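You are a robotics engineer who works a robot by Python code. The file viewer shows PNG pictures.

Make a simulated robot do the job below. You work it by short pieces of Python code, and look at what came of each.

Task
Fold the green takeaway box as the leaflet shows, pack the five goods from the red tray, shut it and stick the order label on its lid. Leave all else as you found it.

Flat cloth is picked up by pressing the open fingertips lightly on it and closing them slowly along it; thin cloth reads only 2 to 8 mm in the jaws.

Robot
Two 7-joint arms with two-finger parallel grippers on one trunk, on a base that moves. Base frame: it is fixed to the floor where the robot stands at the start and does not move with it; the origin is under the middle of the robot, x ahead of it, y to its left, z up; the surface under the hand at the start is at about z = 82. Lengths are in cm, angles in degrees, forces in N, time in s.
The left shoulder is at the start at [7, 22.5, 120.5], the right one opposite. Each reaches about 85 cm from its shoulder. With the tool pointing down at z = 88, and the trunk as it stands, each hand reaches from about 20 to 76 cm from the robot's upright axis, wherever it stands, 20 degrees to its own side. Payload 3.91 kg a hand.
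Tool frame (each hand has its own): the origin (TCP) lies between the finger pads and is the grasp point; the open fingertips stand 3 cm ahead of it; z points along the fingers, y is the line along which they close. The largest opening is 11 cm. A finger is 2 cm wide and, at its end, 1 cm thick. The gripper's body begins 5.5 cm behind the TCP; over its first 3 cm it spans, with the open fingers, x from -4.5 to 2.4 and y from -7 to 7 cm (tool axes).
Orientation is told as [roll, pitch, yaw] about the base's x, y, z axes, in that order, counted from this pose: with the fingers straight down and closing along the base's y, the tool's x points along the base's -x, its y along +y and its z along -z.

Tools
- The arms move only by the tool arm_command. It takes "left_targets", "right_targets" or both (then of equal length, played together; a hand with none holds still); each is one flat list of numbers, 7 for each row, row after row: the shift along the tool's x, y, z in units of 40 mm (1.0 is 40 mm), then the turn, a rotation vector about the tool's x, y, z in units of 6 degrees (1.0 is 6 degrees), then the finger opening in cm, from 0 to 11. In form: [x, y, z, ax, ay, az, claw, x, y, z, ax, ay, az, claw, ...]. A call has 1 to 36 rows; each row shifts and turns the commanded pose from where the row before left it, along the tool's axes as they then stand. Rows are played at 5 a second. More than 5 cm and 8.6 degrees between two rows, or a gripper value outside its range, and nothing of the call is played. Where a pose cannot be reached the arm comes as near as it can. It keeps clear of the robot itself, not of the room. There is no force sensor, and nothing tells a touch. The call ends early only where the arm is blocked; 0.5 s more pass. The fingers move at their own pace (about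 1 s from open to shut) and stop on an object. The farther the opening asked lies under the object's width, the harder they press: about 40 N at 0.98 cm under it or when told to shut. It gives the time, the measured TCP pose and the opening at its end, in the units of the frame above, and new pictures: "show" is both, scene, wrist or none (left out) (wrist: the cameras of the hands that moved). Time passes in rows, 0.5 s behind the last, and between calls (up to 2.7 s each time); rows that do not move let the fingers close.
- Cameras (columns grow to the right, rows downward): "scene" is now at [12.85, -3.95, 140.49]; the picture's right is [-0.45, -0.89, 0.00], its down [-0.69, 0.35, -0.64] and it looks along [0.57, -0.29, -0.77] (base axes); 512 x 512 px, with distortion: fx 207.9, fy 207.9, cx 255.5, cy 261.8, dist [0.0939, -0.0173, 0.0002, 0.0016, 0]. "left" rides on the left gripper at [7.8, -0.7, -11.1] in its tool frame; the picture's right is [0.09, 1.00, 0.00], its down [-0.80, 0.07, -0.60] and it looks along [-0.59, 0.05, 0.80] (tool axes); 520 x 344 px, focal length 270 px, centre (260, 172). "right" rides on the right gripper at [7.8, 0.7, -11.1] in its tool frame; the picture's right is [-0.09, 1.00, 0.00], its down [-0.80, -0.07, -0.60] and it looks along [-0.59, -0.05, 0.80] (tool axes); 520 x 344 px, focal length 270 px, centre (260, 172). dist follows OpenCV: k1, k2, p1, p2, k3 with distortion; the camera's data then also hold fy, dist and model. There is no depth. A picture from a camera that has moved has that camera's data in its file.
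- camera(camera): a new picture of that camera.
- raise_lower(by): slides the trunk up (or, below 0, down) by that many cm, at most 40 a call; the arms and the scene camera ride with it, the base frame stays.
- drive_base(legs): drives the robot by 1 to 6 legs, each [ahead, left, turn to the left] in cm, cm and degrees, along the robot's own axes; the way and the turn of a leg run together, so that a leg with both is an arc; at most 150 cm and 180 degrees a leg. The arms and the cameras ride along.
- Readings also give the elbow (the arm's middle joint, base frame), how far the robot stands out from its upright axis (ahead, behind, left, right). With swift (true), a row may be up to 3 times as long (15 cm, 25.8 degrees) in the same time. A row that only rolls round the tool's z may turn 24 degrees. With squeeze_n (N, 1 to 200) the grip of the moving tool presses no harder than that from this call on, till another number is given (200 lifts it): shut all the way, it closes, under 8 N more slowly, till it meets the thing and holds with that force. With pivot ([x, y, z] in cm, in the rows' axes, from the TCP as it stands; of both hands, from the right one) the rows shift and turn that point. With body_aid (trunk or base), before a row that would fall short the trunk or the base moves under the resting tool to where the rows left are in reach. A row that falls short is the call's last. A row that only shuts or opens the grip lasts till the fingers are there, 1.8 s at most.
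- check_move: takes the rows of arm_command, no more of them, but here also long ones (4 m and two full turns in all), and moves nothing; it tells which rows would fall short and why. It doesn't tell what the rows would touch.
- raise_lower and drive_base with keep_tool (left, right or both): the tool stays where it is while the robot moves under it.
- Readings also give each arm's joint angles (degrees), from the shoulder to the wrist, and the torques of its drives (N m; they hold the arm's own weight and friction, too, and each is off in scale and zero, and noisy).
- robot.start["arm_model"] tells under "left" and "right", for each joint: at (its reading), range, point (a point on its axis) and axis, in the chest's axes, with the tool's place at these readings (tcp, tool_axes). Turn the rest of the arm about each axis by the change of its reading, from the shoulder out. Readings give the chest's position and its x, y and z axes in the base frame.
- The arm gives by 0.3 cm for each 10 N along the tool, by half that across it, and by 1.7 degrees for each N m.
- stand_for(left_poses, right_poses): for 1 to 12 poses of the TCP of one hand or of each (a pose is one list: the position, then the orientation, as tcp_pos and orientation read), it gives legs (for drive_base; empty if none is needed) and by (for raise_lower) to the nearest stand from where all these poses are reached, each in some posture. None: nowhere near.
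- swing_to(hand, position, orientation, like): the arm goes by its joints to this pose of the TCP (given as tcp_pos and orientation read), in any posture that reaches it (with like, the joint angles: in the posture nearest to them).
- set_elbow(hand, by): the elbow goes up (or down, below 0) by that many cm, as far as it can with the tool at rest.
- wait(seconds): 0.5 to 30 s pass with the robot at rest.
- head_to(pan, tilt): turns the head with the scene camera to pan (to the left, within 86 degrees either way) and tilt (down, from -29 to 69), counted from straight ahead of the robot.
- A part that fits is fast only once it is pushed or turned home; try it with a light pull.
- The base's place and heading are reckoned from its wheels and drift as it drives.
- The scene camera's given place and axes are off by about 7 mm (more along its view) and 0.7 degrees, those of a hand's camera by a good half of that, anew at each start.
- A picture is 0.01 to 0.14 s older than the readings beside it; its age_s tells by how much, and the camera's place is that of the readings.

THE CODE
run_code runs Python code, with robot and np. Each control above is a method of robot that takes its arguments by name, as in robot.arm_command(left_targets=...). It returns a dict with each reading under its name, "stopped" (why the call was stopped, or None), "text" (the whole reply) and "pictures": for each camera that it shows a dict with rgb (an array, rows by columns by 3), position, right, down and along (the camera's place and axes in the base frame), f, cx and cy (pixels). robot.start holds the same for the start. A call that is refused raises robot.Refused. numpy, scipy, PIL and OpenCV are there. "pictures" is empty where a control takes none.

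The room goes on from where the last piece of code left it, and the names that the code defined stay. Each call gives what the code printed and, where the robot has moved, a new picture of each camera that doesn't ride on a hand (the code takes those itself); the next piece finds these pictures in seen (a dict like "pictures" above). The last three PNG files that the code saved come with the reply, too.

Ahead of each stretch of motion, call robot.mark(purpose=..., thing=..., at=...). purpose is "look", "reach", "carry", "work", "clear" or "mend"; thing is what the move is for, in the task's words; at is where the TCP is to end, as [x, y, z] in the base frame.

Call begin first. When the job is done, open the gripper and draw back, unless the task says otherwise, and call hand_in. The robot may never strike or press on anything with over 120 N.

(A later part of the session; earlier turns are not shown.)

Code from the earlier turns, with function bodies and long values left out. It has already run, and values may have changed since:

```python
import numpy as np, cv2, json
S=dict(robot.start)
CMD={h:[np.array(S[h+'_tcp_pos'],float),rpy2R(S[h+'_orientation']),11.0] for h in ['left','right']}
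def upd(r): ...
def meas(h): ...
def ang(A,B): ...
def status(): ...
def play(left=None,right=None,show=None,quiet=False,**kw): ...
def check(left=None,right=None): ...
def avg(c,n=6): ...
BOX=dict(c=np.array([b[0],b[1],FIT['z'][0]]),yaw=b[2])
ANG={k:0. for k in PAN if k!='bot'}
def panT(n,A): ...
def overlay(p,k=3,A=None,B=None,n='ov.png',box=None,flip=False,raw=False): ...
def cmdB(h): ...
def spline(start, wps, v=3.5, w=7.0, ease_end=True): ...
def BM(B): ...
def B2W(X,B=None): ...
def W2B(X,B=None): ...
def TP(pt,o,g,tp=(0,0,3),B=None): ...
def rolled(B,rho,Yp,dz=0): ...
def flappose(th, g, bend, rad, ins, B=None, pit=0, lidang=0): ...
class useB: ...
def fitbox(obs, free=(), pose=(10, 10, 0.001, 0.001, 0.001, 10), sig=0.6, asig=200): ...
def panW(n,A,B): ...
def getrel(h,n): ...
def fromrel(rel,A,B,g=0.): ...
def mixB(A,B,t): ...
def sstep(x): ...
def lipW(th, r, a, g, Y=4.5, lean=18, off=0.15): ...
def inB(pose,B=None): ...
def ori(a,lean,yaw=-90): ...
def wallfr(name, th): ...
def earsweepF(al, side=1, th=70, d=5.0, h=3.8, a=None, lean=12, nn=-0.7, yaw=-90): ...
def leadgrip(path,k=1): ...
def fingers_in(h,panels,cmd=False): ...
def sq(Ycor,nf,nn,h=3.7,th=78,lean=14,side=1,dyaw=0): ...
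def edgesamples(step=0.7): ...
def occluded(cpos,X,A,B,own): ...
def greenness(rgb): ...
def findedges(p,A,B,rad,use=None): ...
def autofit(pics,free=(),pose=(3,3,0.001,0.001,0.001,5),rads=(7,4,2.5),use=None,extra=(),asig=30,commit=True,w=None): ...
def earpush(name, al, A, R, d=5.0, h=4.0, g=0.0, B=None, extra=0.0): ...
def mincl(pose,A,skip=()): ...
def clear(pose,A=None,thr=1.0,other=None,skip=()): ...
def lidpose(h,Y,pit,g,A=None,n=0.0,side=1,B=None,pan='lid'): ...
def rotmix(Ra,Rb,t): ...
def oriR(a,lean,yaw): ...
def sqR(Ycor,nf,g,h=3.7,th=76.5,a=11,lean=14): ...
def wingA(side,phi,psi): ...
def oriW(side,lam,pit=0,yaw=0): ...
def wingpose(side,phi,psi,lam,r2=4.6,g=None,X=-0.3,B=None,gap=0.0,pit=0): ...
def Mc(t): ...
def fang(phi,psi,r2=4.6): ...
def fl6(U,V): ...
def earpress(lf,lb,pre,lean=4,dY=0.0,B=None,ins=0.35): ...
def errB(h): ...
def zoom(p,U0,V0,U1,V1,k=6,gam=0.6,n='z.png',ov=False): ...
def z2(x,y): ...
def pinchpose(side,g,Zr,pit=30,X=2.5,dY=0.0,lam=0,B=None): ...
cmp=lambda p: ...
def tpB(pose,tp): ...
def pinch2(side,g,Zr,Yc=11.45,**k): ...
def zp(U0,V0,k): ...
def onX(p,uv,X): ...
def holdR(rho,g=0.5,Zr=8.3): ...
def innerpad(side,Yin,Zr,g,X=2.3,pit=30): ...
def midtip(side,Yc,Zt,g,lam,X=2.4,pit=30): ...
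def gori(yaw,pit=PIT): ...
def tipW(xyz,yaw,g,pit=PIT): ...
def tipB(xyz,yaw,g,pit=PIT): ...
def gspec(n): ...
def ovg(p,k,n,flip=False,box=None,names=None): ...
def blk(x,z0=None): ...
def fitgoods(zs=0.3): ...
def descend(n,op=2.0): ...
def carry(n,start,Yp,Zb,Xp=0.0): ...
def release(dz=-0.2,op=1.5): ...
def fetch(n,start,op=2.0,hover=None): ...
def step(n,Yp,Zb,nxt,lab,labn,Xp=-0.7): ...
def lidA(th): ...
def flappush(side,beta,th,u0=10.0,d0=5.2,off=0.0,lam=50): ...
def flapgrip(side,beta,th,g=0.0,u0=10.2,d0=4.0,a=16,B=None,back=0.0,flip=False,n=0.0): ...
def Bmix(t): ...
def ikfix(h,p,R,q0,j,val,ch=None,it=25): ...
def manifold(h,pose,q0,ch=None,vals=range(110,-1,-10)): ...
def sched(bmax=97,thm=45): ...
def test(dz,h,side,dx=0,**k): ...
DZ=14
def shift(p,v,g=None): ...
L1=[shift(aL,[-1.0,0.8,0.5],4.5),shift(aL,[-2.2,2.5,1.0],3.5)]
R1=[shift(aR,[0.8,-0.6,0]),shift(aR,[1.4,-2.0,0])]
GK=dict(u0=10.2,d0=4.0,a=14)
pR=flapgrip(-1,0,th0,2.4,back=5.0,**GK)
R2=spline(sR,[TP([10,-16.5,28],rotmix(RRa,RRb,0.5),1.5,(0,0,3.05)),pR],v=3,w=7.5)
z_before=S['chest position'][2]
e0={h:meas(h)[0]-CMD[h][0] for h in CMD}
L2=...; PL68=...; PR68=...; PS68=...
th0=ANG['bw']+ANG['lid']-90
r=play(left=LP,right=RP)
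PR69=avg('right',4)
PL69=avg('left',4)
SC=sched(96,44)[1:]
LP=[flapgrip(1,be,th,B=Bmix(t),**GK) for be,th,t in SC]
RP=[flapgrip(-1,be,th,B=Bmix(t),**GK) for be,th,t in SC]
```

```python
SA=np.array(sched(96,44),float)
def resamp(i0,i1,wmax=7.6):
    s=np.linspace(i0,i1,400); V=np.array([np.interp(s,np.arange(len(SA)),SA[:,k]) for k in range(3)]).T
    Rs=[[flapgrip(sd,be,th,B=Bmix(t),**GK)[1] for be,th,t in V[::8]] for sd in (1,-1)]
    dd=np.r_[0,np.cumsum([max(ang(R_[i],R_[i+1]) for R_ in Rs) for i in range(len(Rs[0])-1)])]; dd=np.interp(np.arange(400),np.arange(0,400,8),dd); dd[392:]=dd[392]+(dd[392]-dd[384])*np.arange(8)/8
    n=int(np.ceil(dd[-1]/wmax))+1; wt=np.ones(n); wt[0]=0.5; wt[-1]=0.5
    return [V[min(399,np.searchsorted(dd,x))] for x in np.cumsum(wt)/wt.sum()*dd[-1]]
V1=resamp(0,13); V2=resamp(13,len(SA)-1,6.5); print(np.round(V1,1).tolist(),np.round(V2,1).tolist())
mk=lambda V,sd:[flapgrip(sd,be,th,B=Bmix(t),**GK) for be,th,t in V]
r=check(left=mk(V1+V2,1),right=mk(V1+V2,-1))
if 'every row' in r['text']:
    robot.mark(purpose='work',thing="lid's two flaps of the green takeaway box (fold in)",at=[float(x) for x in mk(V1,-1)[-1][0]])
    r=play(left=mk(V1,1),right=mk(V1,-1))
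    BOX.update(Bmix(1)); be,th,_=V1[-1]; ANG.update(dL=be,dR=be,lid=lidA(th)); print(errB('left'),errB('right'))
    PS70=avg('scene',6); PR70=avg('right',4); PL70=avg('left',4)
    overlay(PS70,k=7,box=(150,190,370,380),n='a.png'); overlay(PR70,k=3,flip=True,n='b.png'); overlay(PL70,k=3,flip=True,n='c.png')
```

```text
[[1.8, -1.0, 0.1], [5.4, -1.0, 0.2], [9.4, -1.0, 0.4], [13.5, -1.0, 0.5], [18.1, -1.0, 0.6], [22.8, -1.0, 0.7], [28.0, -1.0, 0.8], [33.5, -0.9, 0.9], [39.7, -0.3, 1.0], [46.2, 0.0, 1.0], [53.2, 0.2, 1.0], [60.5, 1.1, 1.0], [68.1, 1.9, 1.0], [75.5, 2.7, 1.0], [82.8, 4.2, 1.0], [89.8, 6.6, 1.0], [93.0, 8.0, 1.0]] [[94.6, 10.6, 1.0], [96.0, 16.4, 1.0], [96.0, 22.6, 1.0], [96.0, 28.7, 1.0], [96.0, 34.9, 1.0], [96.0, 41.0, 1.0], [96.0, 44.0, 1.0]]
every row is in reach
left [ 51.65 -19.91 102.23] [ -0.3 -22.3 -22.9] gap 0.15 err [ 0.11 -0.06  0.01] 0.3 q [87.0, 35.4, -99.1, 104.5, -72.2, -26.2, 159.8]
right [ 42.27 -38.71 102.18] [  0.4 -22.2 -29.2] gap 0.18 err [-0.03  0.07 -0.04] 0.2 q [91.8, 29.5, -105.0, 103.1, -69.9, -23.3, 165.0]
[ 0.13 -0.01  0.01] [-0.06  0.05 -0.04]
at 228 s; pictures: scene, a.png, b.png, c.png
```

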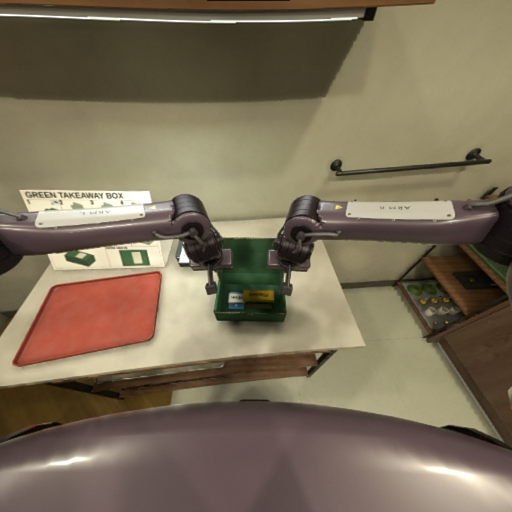

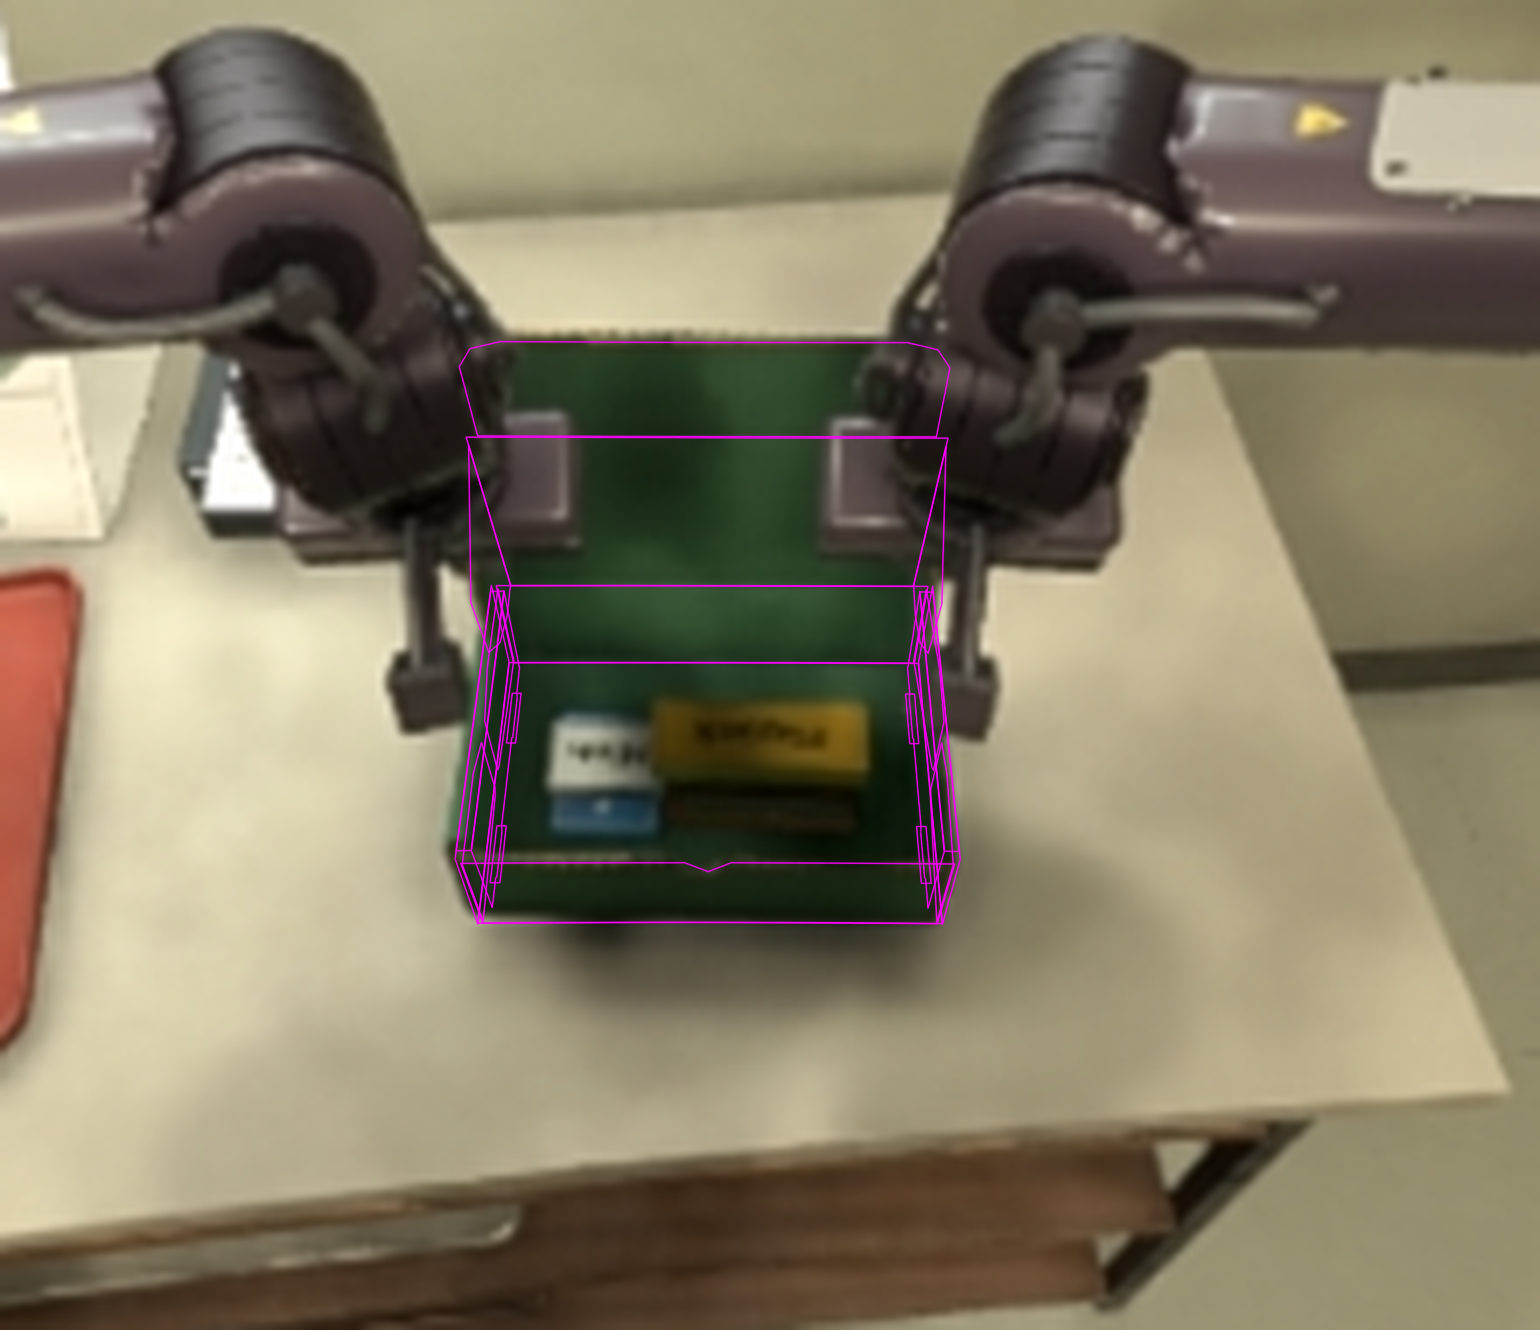

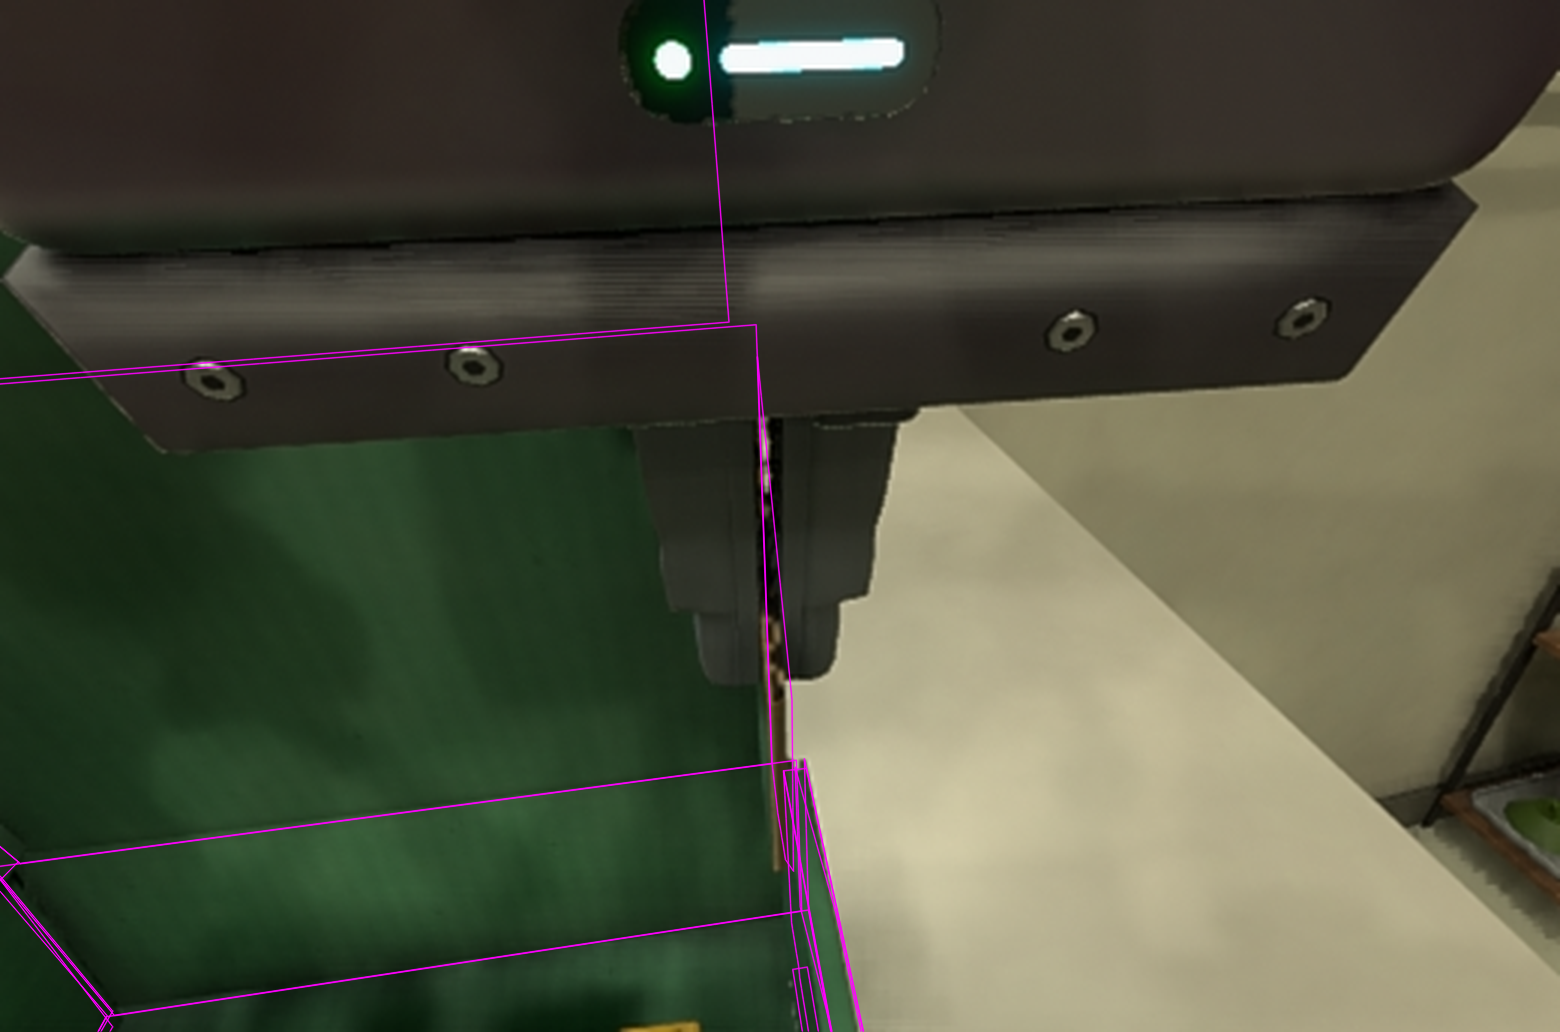

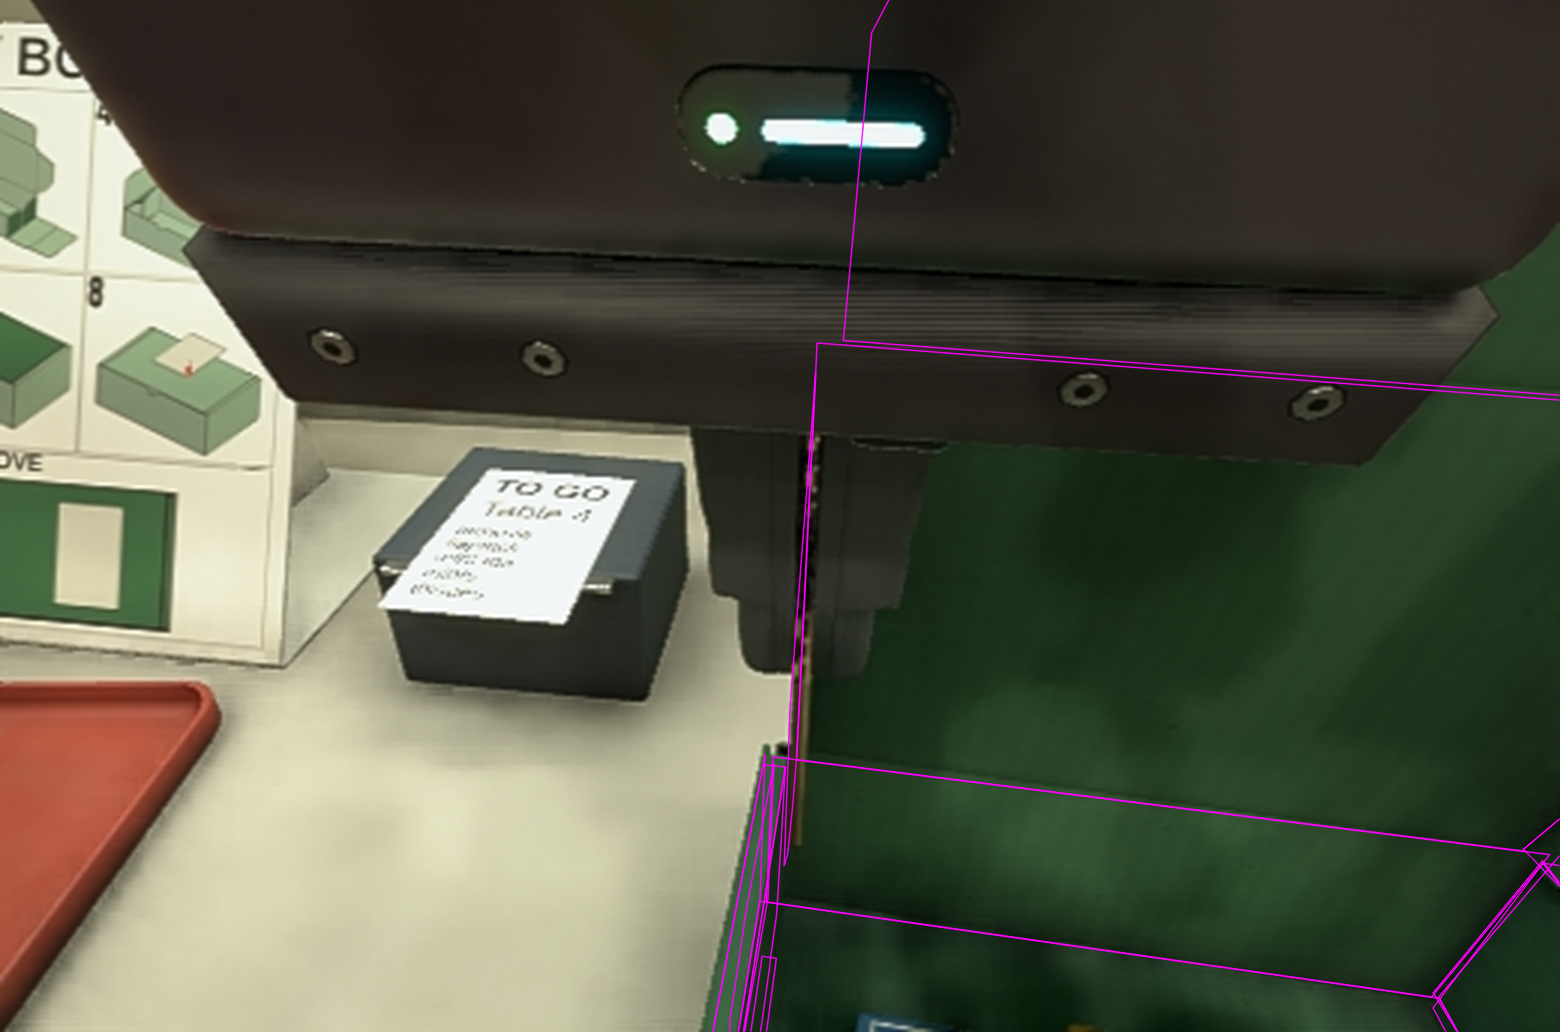

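```python
V2=[(94.6,10.6,1),(96,16.4,1),(96,22.6,1),(96,28.7,1),(95.5,34.9,1),(95,41,1),(94.5,45.5,1)]
r=check(left=mk(V2,1),right=mk(V2,-1))
if 'every row' in r['text']:
    robot.mark(purpose='work',thing="lid of the green takeaway box (swing down, flaps into the box)",at=[float(x) for x in mk(V2,-1)[-1][0]])
    r=play(left=mk(V2,1),right=mk(V2,-1))
    be,th,_=V2[-1]; ANG.update(dL=be,dR=be,lid=lidA(th)); print(errB('left'),errB('right'))
    PS71=avg('scene',6); PR71=avg('right',4); PL71=avg('left',4)
    overlay(PS71,k=7,box=(150,190,370,380),n='a.png'); overlay(PR71,k=3,flip=True,n='b.png'); overlay(PL71,k=3,flip=True,n='c.png')
```

```text
every row is in reach
left [ 45.95 -17.41  95.68] [ -6.7 -59.6 -17.5] gap 0.15 err [ 0.02 -0.16 -0.02] 0.6 q [91.3, 23.0, -145.6, 118.1, -9.9, -80.3, 153.5]
right [ 36.79 -35.95  95.78] [  5.5 -59.3 -33.9] gap 0.18 err [-0.01  0.01  0.08] 0.4 q [84.6, 23.7, -133.7, 115.9, -29.8, -82.0, 162.8]
[ 0.09 -0.14 -0.02] [-0.02  0.    0.08]
at 230 s; pictures: scene, a.png, b.png, c.png
```

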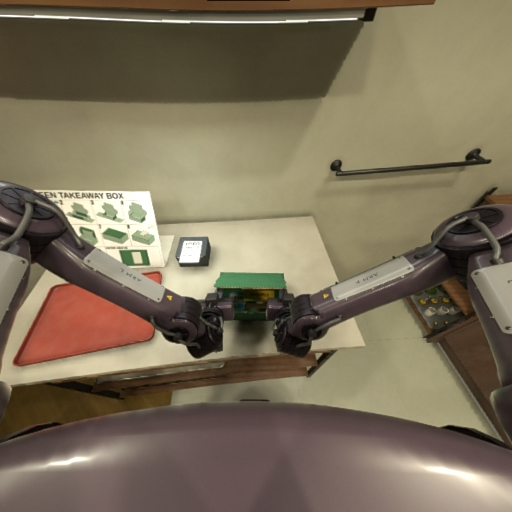

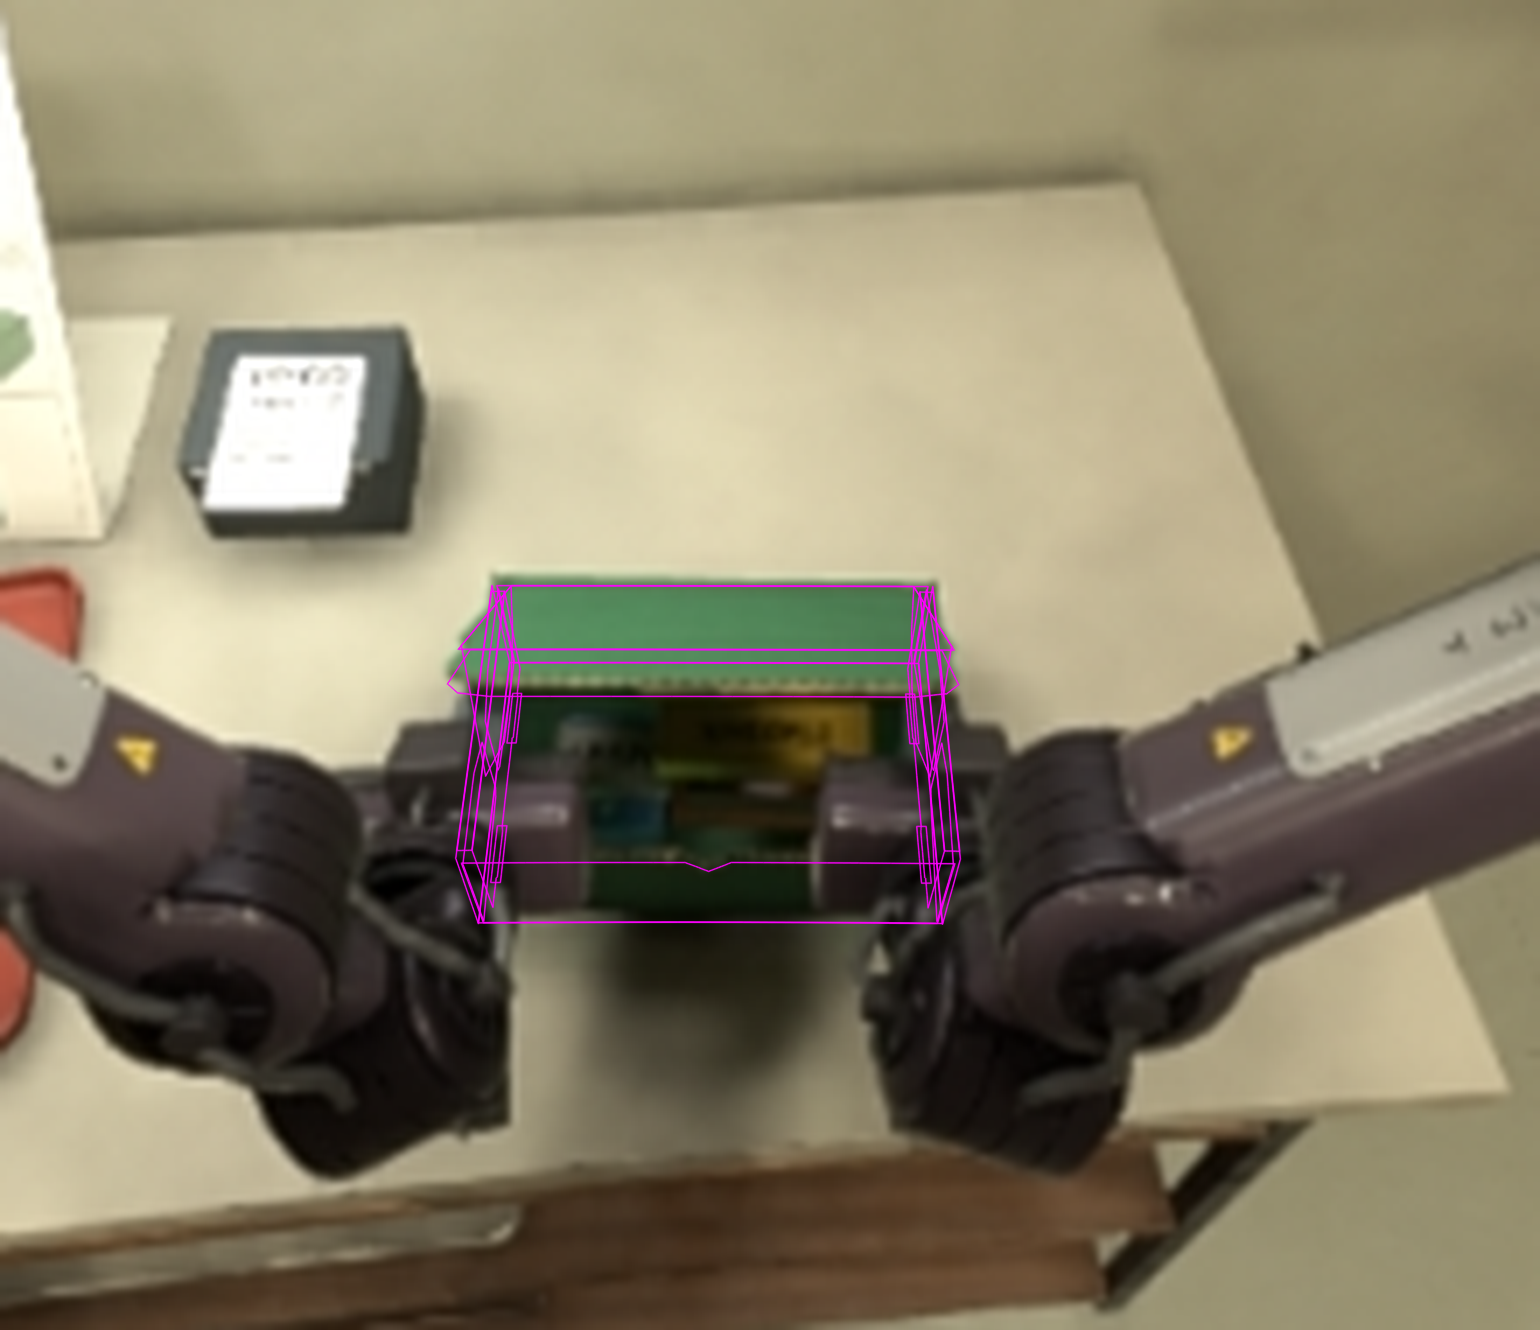

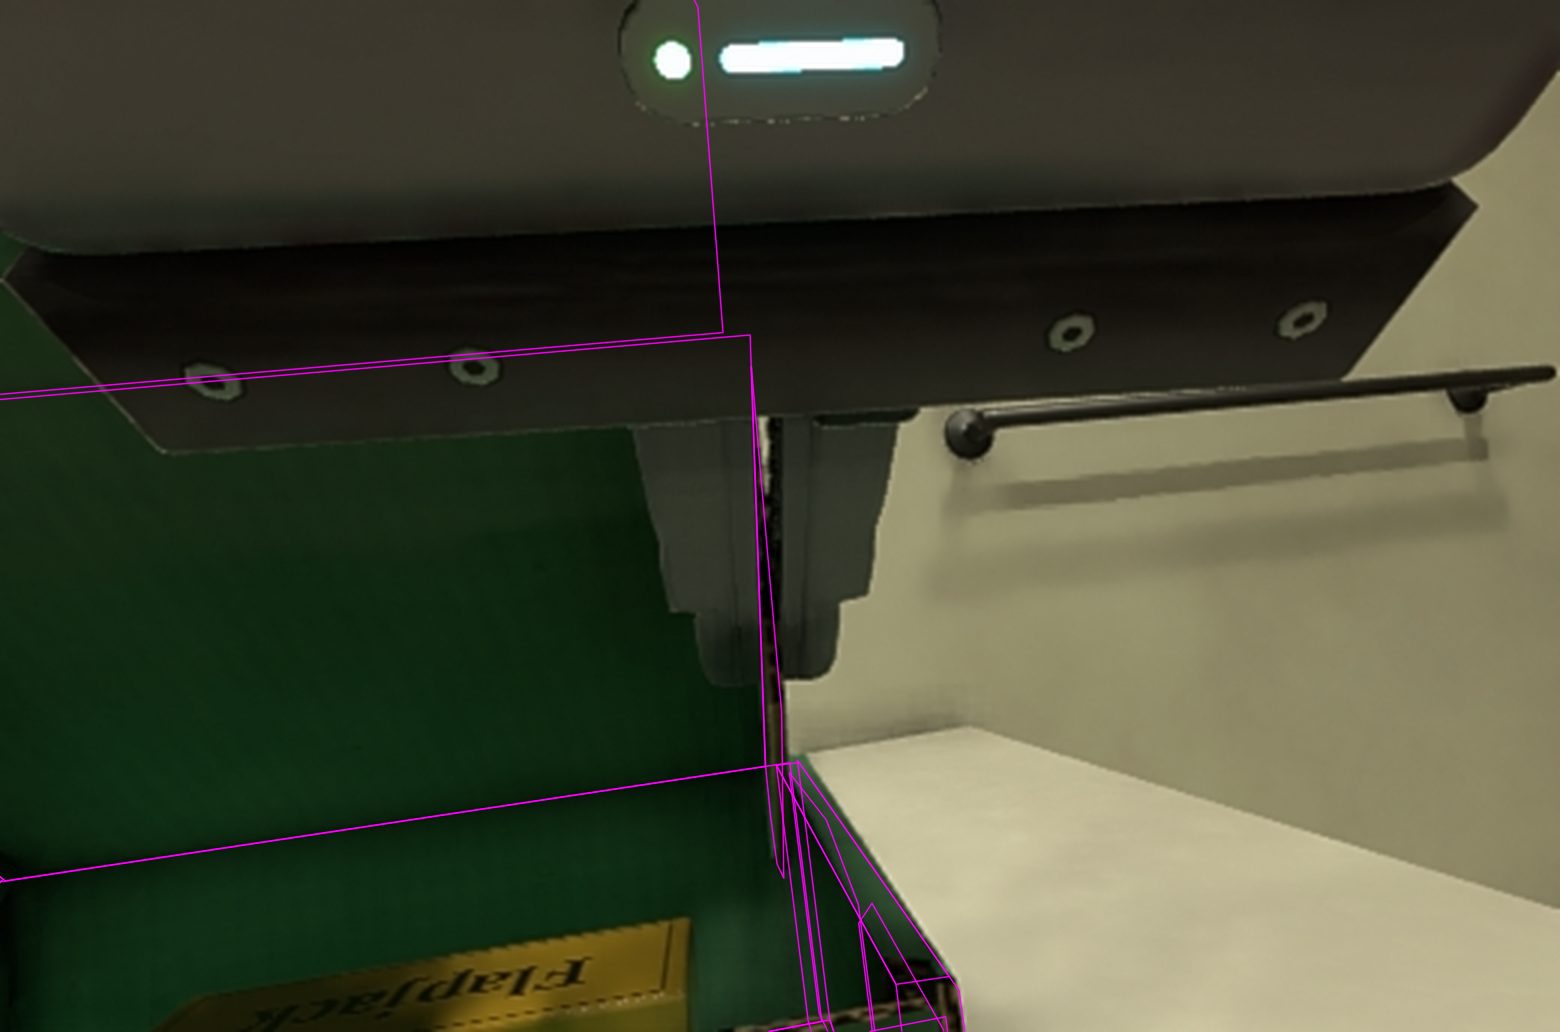

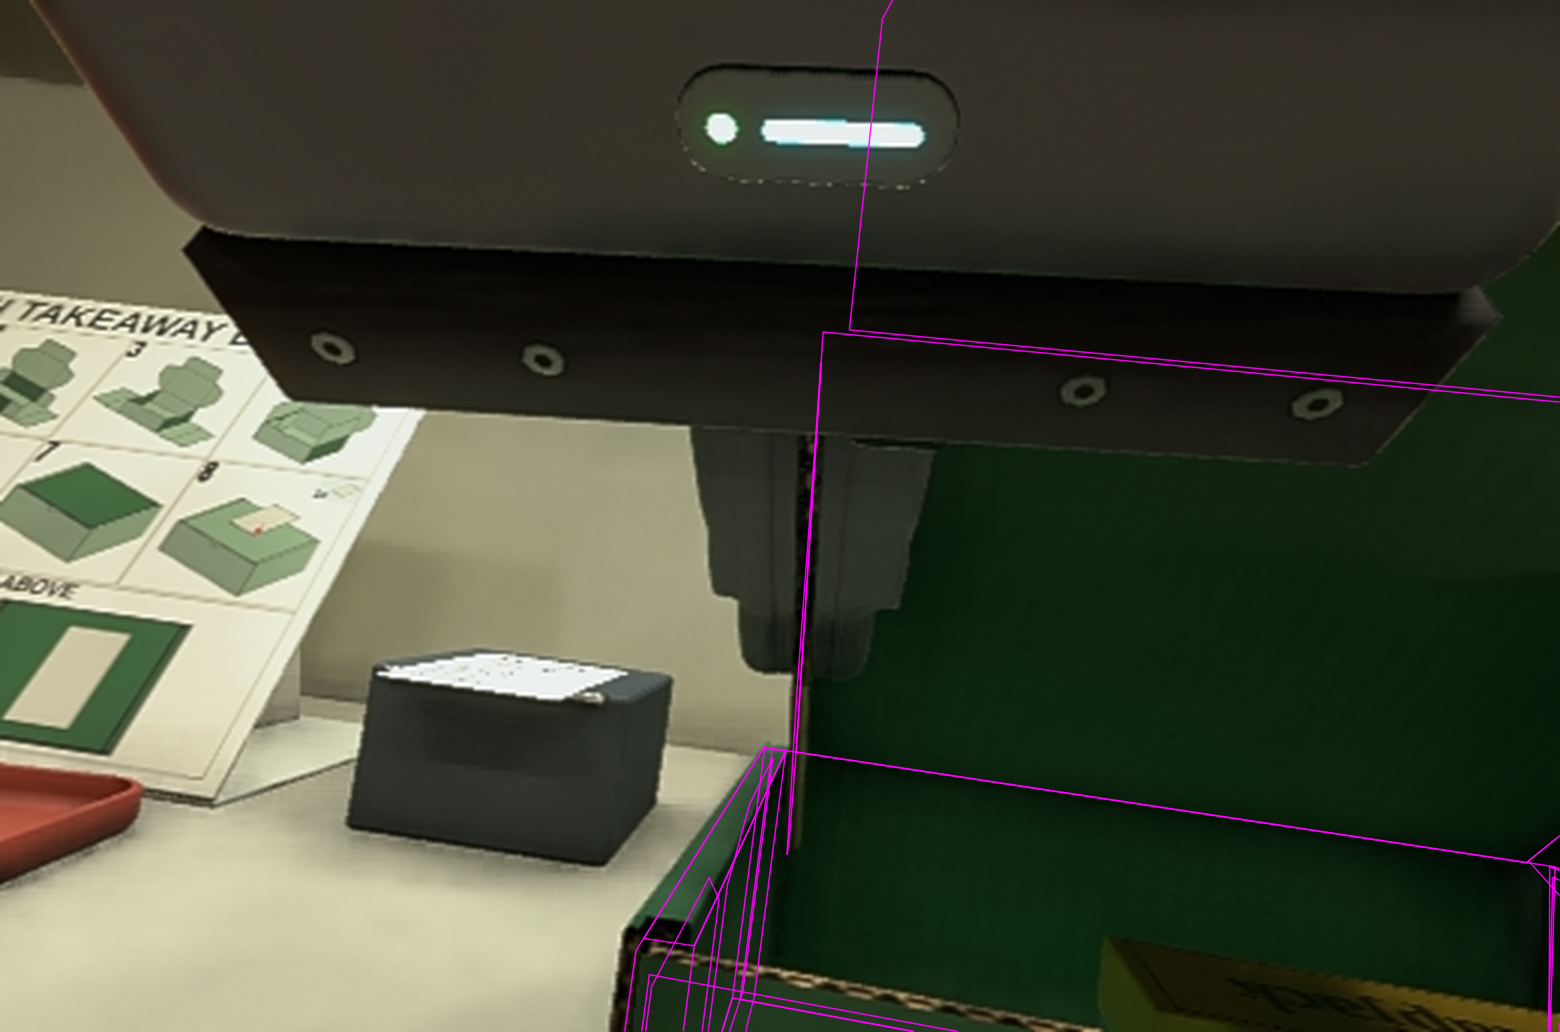

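```python
autofit([PS71,PR71,PL71],free=['lid','tuck','fw'],asig=1.5,pose=(1,1,0.1,0.05,0.05,2),rads=(3,2.5),commit=False)
TH=45.5
def lidtip(th,u=9.8,Y=0.0,off=0.0,lam=30,pit=0,B=None):
    Rp,tp=panT('lid',dict(ANG,lid=lidA(th))); R=oriW(1,lam,pit); no=-Rp[:,2]
    return TP(Rp@np.array([15.4+u,Y,-0.1])+tp+no*(0.11+off),R,0,(0.9,0.8,2.95),B)
def tucktip(th,ga,r=5.0,Y=0.0,off=0.0,lam=45,pit=0,B=None):
    Rp,tp=panT('tuck',dict(ANG,lid=lidA(th),tuck=ga)); R=oriW(-1,lam,pit); no=-Rp[:,2]
    front=(R[:,0]@no)<0
    return TP(Rp@np.array([30.25+r+(1.8 if front else 0),Y,-0.1])+tp+no*(0.11+off),R,0,(0.9 if front else -0.9,-0.8,2.95),B)
tip=lambda xyz,R,g:TP(xyz,R,g,(0,0,3.05))
O={}
for h,sd in (('left',1),('right',-1)):
    o=[flapgrip(sd,94.5,TH,1.7,**GK)]+[flapgrip(sd,93,TH,1.7,back=b,**GK) for b in (1.6,3.3)]
    if sd>0: w=[tip([-5.3,15,14],oriW(1,14,52),1.2),tip([-2.5,15.5,18],oriW(1,27,24),0.3),tip([2.4,10,18.5],oriW(1,30,2),0),lidtip(TH,off=1.2)]
    else: w=[tip([-5.3,-15,14],oriW(-1,14,52),1.2),tip([-6.2,-15.5,21],oriW(-1,33,25),0.3),tip([-5.2,-10,26.2],oriW(-1,44,4),0),tucktip(TH,0,off=1.2)]
    O[h]=o+spline(o[-1],w,v=4,w=7.6); print(h,len(O[h]))
A1=dict(ANG,dL=89.5,dR=89.5)
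for h,oh in (('left','right'),('right','left')):
    for i,p in enumerate(O[h]):
        c=clear(p,A1,0.9,O[oh][min(i,len(O[oh])-1)])
        if c: print(h,i,c)
GA=[0,8,18,30,44,58,72,85,97,109]
TR=[tucktip(TH,g_) for g_ in GA]; TL=[lidtip(TH)]*len(GA)
for th in (50,56,62,67): TR.append(tucktip(th,109)); TL.append(lidtip(th))
for l,r_,(th,g_) in zip(TL,TR,[(TH,g_) for g_ in GA]+[(t,109) for t in (50,56,62,67)]):
    A_=dict(A1,lid=lidA(th),tuck=g_); print(th,g_,tpB(r_,(0,0,3.05)).round(1),clear(r_,A_,1.0,l),clear(l,A_,1.0))
n=max(len(O['left']),len(O['right']))
pad=lambda P_:P_+[P_[-1]]*(n-len(P_))
check(left=pad(O['left'])+TL,right=pad(O['right'])+TR)
```

```text
shift [ 0.15 -0.01  0.28 -0.    0.01 -1.  ] sd [0.09 0.01 0.02 0.05 0.05 0.16] {'lid': (46.1, 0.6), 'tuck': (-1.3, 2.8), 'fw': (88.6, 1.5)} med res 0.12 {'s:dL': 19, 's:dR': 19, 's:bw': 33, 's:sR': 3, 's:sL': 2, 's:lid': 42, 's:tuck': 14, 'r:oR': 22, 'r:sR': 22, 'l:iL': 1, 'l:bw': 1, 'l:oL': 20, 'l:sL': 22}
left 17
right 17
left 0 ['f+/dL 0.3']
left 1 ['f+/dL 0.4']
left 3 ['f-/dL 0.9']
left 16 ['hands 3.9']
right 0 ['f-/dR 0.3']
right 1 ['f-/dR 0.4']
right 3 ['f+/dR 0.9']
right 16 ['hands 3.9']
45.5 0 [-6.7  0.6 23.3] ['f+/tuck 0.3', 'f-/tuck -0.0', 'hands 3.9'] ['f+/lid -0.0', 'f-/lid 0.2']
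45.5 8 [-7.3  0.6 22.6] ['f+/tuck 0.3', 'f-/tuck -0.0', 'hands 4.0'] ['f+/lid -0.0', 'f-/lid 0.2']
45.5 18 [-8.   0.6 21.6] ['f+/tuck 0.4', 'f-/tuck -0.0', 'hands 4.0'] ['f+/lid -0.0', 'f-/lid 0.2']
45.5 30 [-8.5  0.6 20.3] ['f+/tuck 0.5', 'f-/tuck -0.0', 'hands 4.0'] ['f+/lid -0.0', 'f-/lid 0.2']
45.5 44 [-8.7  0.6 18.7] ['f+/tuck 0.5', 'f-/tuck -0.1', 'hands 3.8'] ['f+/lid -0.0', 'f-/lid 0.2']
45.5 58 [-8.6  0.6 17.4] ['f+/tuck 0.5', 'f-/tuck -0.0', 'hands 3.7'] ['f+/lid -0.0', 'f-/lid 0.2']
45.5 72 [-8.2  0.6 16.3] ['f+/tuck 0.4', 'f-/tuck -0.0', 'body/tuck 0.7', 'hands 3.7'] ['f+/lid -0.0', 'f-/lid 0.2']
45.5 85 [-7.6  0.6 15.3] ['f+/tuck 0.3', 'f-/tuck -0.0', 'body/tuck 0.3', 'hands 3.6'] ['f+/lid -0.0', 'f-/lid 0.2']
45.5 97 [-6.9  0.6 14.6] ['body/lid 0.9', 'f+/tuck 0.2', 'f-/tuck -0.0', 'body/tuck 0.1', 'hands 3.6'] ['f+/lid -0.0', 'f-/lid 0.2']
45.5 109 [-6.   0.6 14. ] ['body/lid 0.3', 'f+/tuck 0.1', 'f-/tuck -0.1', 'body/tuck -0.1', 'body/dR 0.4', 'hands 2.9'] ['f+/lid -0.0', 'f-/lid 0.2']
50 109 [-6.4  0.6 13. ] ['body/lid 0.2', 'f+/tuck 0.1', 'f-/tuck -0.1', 'body/tuck -0.1', 'body/dR 0.3', 'hands 2.9'] ['f+/lid -0.0', 'f-/lid 0.2']
56 109 [-6.9  0.6 11.6] ['body/lid -0.1', 'f+/tuck 0.0', 'f-/tuck -0.1', 'body/tuck 0.0', 'body/dR 0.2', 'hands 2.7'] ['f+/lid -0.0', 'f-/lid 0.2']
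62 109 [-7.1  0.6 10.1] ['f+/lid 0.8', 'f-/lid 0.8', 'body/lid 0.1', 'f+/tuck -0.0', 'f-/tuck -0.1', 'body/tuck -0.1', 'body/dR 0.2', 'hands 2.4'] ['f+/lid -0.0', 'f-/lid 0.2']
67 109 [-7.3  0.6  8.9] ['f+/lid 0.4', 'f-/lid 0.4', 'body/lid 0.0', 'f+/tuck -0.1', 'f-/tuck -0.1', 'body/tuck 0.0', 'body/dR 0.2', 'hands 2.3'] ['f+/lid -0.0', 'f-/lid 0.3']
left hand would fall short: row 4, 5, 6, 7 (row 4: joint 3, 7 at its end (1 is at the shoulder); short by 0.8 cm and 2.0 degrees; another posture of the arm reaches the last pose; with body_aid the robot looks for a place from which the rows are in reach)
right hand would fall short: row 5, 6, 7 (row 5: joint 3, 7 at its end (1 is at the shoulder); short by 2.0 cm and 6.0 degrees; another posture of the arm reaches the last pose; with body_aid the robot looks for a place from which the rows are in reach)
at 230 s; pictures: scene
```

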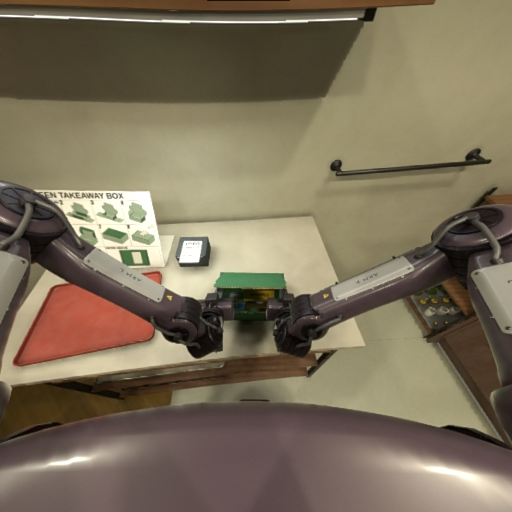

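```python
def mkO(sd,y1,p1,l1,y2,p2,l2,end):
    o=[flapgrip(sd,94.5,TH,1.7,**GK)]+[flapgrip(sd,be,TH,1.7,back=b,**GK) for b,be in ((1.6,92),(3.3,89))]
    w=[tip([-5.2,sd*15,14.2],oriW(sd,l1,p1,-sd*y1),1.2)]
    if sd>0: w+=[tip([-2.5,16,18],oriW(1,l2,p2,-y2),0.3),tip([2.4,10,18.5],oriW(1,30,2),0),end]
    else: w+=[tip([-6.2,-16,21.5],oriW(-1,l2,p2,y2),0.3),tip([-5.2,-10,26.2],oriW(-1,24,6),0),end]
    return o+spline(o[-1],w,v=4,w=7.6)
def RT(th,ga,off=0.0,r=5.0,Y=0.0): return tucktip(th,ga,r=r,Y=Y,off=off,lam=22,pit=np.interp(th+ga,[45,100,155,180],[0,3,14,22]))
SEQ=[(TH,g_) for g_ in GA]+[(t,109) for t in (50,56,62,67)]
TR=[RT(*x) for x in SEQ]; TL=[lidtip(x[0]) for x in SEQ]
for l,r_,(th,g_) in zip(TL,TR,SEQ):
    A_=dict(A1,lid=lidA(th),tuck=g_); print(th,g_,tpB(r_,(0,0,3.05)).round(1),clear(r_,A_,1.0,l))
for par in [(20,50,5,15,22,20),(25,50,0,20,20,15),(15,46,0,10,15,15),(30,52,8,25,25,22)]:
    OL=mkO(1,*par,lidtip(TH,off=1.2)); OR=mkO(-1,*par,RT(TH,0,1.2)); n=max(len(OL),len(OR))
    print(par,n); check(left=pad(OL)+TL,right=pad(OR)+TR)
    for h,P_,Q_ in (('L',OL,OR),('R',OR,OL)):
        for i,p in enumerate(P_[2:],2):
            c=clear(p,A1,0.8,Q_[min(i,len(Q_)-1)])
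            if c: print('  ',h,i,c)
```

```text
45.5 0 [-6.7  0.8 23.1] ['f+/tuck 0.1', 'f-/tuck -0.0', 'hands 1.9']
45.5 8 [-7.3  0.8 22.4] ['f+/tuck 0.1', 'f-/tuck -0.0', 'hands 2.3']
45.5 18 [-8.   0.8 21.4] ['f+/tuck 0.1', 'f-/tuck -0.0', 'hands 2.1']
45.5 30 [-8.5  0.8 20. ] ['f+/tuck 0.2', 'f-/tuck -0.1', 'hands 1.5']
45.5 44 [-8.7  0.8 18.4] ['f+/tuck 0.2', 'f-/tuck -0.1', 'hands 0.7']
45.5 58 [-8.6  0.8 17.1] ['f+/tuck 0.2', 'f-/tuck -0.1', 'hands 0.2']
45.5 72 [-8.2  0.8 15.9] ['f+/tuck 0.2', 'f-/tuck -0.1', 'hands 0.3']
45.5 85 [-7.6  0.8 14.9] ['f+/tuck 0.1', 'f-/tuck -0.0', 'hands 0.4']
45.5 97 [-6.8  0.8 14.2] ['f+/tuck 0.1', 'f-/tuck -0.0', 'hands 0.5']
45.5 109 [-5.9  0.9 13.6] ['f+/tuck 0.0', 'f-/tuck -0.1', 'hands 0.7']
50 109 [-6.4  0.9 12.5] ['f+/tuck -0.0', 'f-/tuck -0.1', 'hands 0.9']
56 109 [-6.8  0.9 11.1] ['f+/tuck -0.0', 'f-/tuck -0.1', 'hands 1.2']
62 109 [-7.1  0.9  9.6] ['f+/tuck -0.1', 'f-/tuck -0.1', 'hands 1.4']
67 109 [-7.2  0.9  8.3] ['f+/fw 0.5', 'f-/fw 0.5', 'f+/tuck -0.1', 'f-/tuck -0.1', 'hands 1.5']
(20, 50, 5, 15, 22, 20) 18
left hand would fall short: row 5, 6, 7, 8, 9, 10, 18 (row 5: joint 3, 7 at its end (1 is at the shoulder); short by 1.8 cm and 6.0 degrees; another posture of the arm reaches the last pose; with body_aid the robot looks for a place from which the rows are in reach)
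right hand would fall short: row 6, 18, 21, 22, 23, 24, 25, 26, 27, 28, 30 (row 6: joint 3 at its end (1 is at the shoulder); short by 0.8 cm and 4.0 degrees; another posture of the arm reaches the last pose; with body_aid the robot looks for a place from which the rows are in reach)
   L 17 ['hands 1.9']
   R 3 ['f+/dR 0.8']
   R 17 ['hands 1.9']
(25, 50, 0, 20, 20, 15) 20
left hand would fall short: row 6 (row 6: joint 3, 7 at its end (1 is at the shoulder); short by 0.7 cm and 4.0 degrees; another posture of the arm reaches the last pose; with body_aid the robot looks for a place from which the rows are in reach)
   L 19 ['hands 1.9']
   R 3 ['f+/dR 0.8']
   R 19 ['hands 1.9']
(15, 46, 0, 10, 15, 15) 18
every row is in reach
   L 16 ['hands 2.8']
   L 17 ['hands 1.9']
   R 3 ['f+/dR 0.7']
   R 16 ['hands 2.8']
(30, 52, 8, 25, 25, 22) 20
left hand would fall short: row 5, 6, 7, 8, 9, 10, 11, 12, 19, 20 (row 5: joint 3, 7 at its end (1 is at the shoulder); short by 1.4 cm and 6.0 degrees; another posture of the arm reaches the last pose; with body_aid the robot looks for a place from which the rows are in reach)
right hand would fall short: row 6, 7, 8, 9, 10, 19, 20 (row 6: joint 3, 7 at its end (1 is at the shoulder); short by 0.8 cm and 4.0 degrees; another posture of the arm reaches the last pose; with body_aid the robot looks for a place from which the rows are in reach)
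   L 19 ['hands 1.9']
   R 19 ['hands 1.9']
at 230 s; pictures: scene
```

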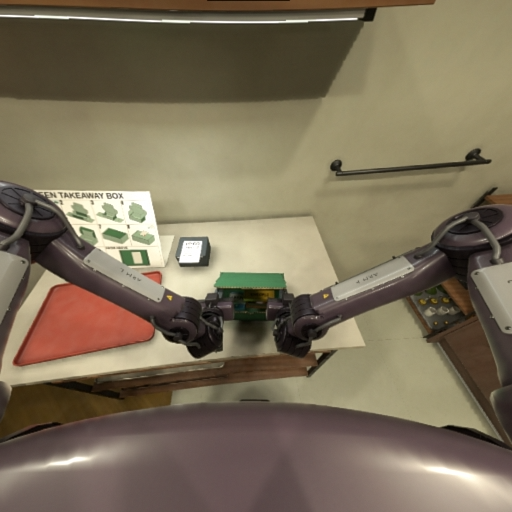

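```python
def lidtip(th,u=9.8,Y=0.0,off=0.0,lam=33,pit=-16,yaw=0,B=None):
    Rp,tp=panT('lid',dict(ANG,lid=lidA(th))); R=oriW(1,lam,pit,yaw); no=-Rp[:,2]
    c0=R@np.array([0.9,0.8,2.95]); sh=max((c0-R@np.array([sx*0.9,sy*0.8,2.95]))@no for sx in(1,-1) for sy in(1,-1))
    return TP(Rp@np.array([15.4+u,Y,-0.1])+tp+no*(0.11+off+sh),R,0,(0.9,0.8,2.95),B)
TL=[lidtip(x[0]) for x in SEQ]
for l,r_,(th,g_) in zip(TL,TR,SEQ):
    A_=dict(A1,lid=lidA(th),tuck=g_); print(th,g_,clear(r_,A_,1.0,l)[2:],clear(l,A_,1.5))
def mkO(sd,y1,p1,l1,y2,p2,l2,end):
    o=[flapgrip(sd,94.5,TH,1.7,**GK)]+[flapgrip(sd,be,TH,1.7,back=b,**GK) for b,be in ((1.7,92),(3.5,89))]
    w=[tip([-5.5,sd*15,14.3],oriW(sd,l1,p1,-sd*y1),1.2)]
    if sd>0: w+=[tip([-2.5,16,18],oriW(1,l2,p2,-y2),0.3),tip([2.4,10,18.5],oriW(1,30,-10),0),end]
    else: w+=[tip([-6.2,-16,21.5],oriW(-1,l2,p2,y2),0.3),tip([-5.2,-10,26.2],oriW(-1,24,6),0),end]
    return o+spline(o[-1],w,v=4,w=7.6)
par=(15,46,0,10,15,15)
OL=mkO(1,*par,lidtip(TH,off=1.2)); OR=mkO(-1,*par,RT(TH,0,1.2)); n=max(len(OL),len(OR))
print(n); check(left=pad(OL)+TL,right=pad(OR)+TR)
for h,P_,Q_ in (('L',OL,OR),('R',OR,OL)):
    for i,p in enumerate(P_[2:],2):
        c=clear(p,A1,1.0,Q_[min(i,len(Q_)-1)])
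        if c: print('  ',h,i,c)
```

```text
45.5 0 ['hands 3.9'] ['f+/lid -0.0', 'f-/lid 0.2']
45.5 8 ['hands 3.6'] ['f+/lid -0.0', 'f-/lid 0.2']
45.5 18 ['hands 3.2'] ['f+/lid -0.0', 'f-/lid 0.2']
45.5 30 ['hands 2.7'] ['f+/lid -0.0', 'f-/lid 0.2']
45.5 44 ['hands 2.2'] ['f+/lid -0.0', 'f-/lid 0.2']
45.5 58 ['hands 2.4'] ['f+/lid -0.0', 'f-/lid 0.2']
45.5 72 ['hands 2.9'] ['f+/lid -0.0', 'f-/lid 0.2']
45.5 85 ['hands 3.1'] ['f+/lid -0.0', 'f-/lid 0.2']
45.5 97 ['hands 3.3'] ['f+/lid -0.0', 'f-/lid 0.2']
45.5 109 ['hands 3.4'] ['f+/lid -0.0', 'f-/lid 0.2']
50 109 ['hands 3.6'] ['f+/lid -0.0', 'f-/lid 0.2']
56 109 [] ['f+/lid -0.0', 'f-/lid 0.3']
62 109 [] ['f+/lid -0.1', 'f-/lid 0.3']
67 109 ['f+/tuck -0.1', 'f-/tuck -0.1'] ['f+/lid -0.1', 'f-/lid 0.3']
19
every row is in reach
   L 18 ['hands 3.9']
   R 3 ['f+/dR 1.0']
at 230 s; pictures: scene
```

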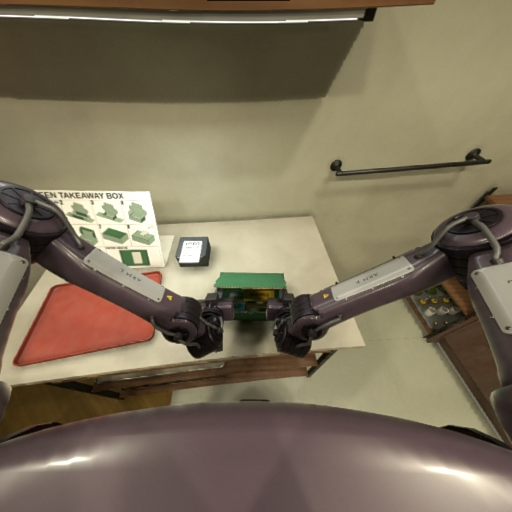

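```python
robot.mark(purpose='clear',thing="lid's two flaps of the green takeaway box",at=[float(x) for x in OR[2][0]])
r=play(left=OL[:1]+OL[:3],right=OR[:1]+OR[:3])
ANG.update(dL=89.5,dR=89.5)
PS72=avg('scene',6); PR72=avg('right',4); PL72=avg('left',4)
overlay(PS72,k=7,box=(150,190,370,380),n='a.png'); overlay(PR72,k=3,flip=True,n='b.png'); overlay(PL72,k=3,flip=True,n='c.png')
```

```text
left [ 43.43 -15.6   97.32] [  1.7 -60.1 -28.3] gap 1.67 err [ 0.01 -0.1  -0.15] 0.6 q [94.1, 23.1, -147.8, 124.9, -11.7, -84.5, 151.7]
right [ 34.   -34.99  97.39] [ -1.6 -59.6 -24.3] gap 1.68 err [ 0.12  0.06 -0.08] 0.4 q [86.6, 26.0, -136.3, 123.1, -24.2, -86.0, 153.9]
at 233 s; pictures: scene, a.png, b.png, c.png
```

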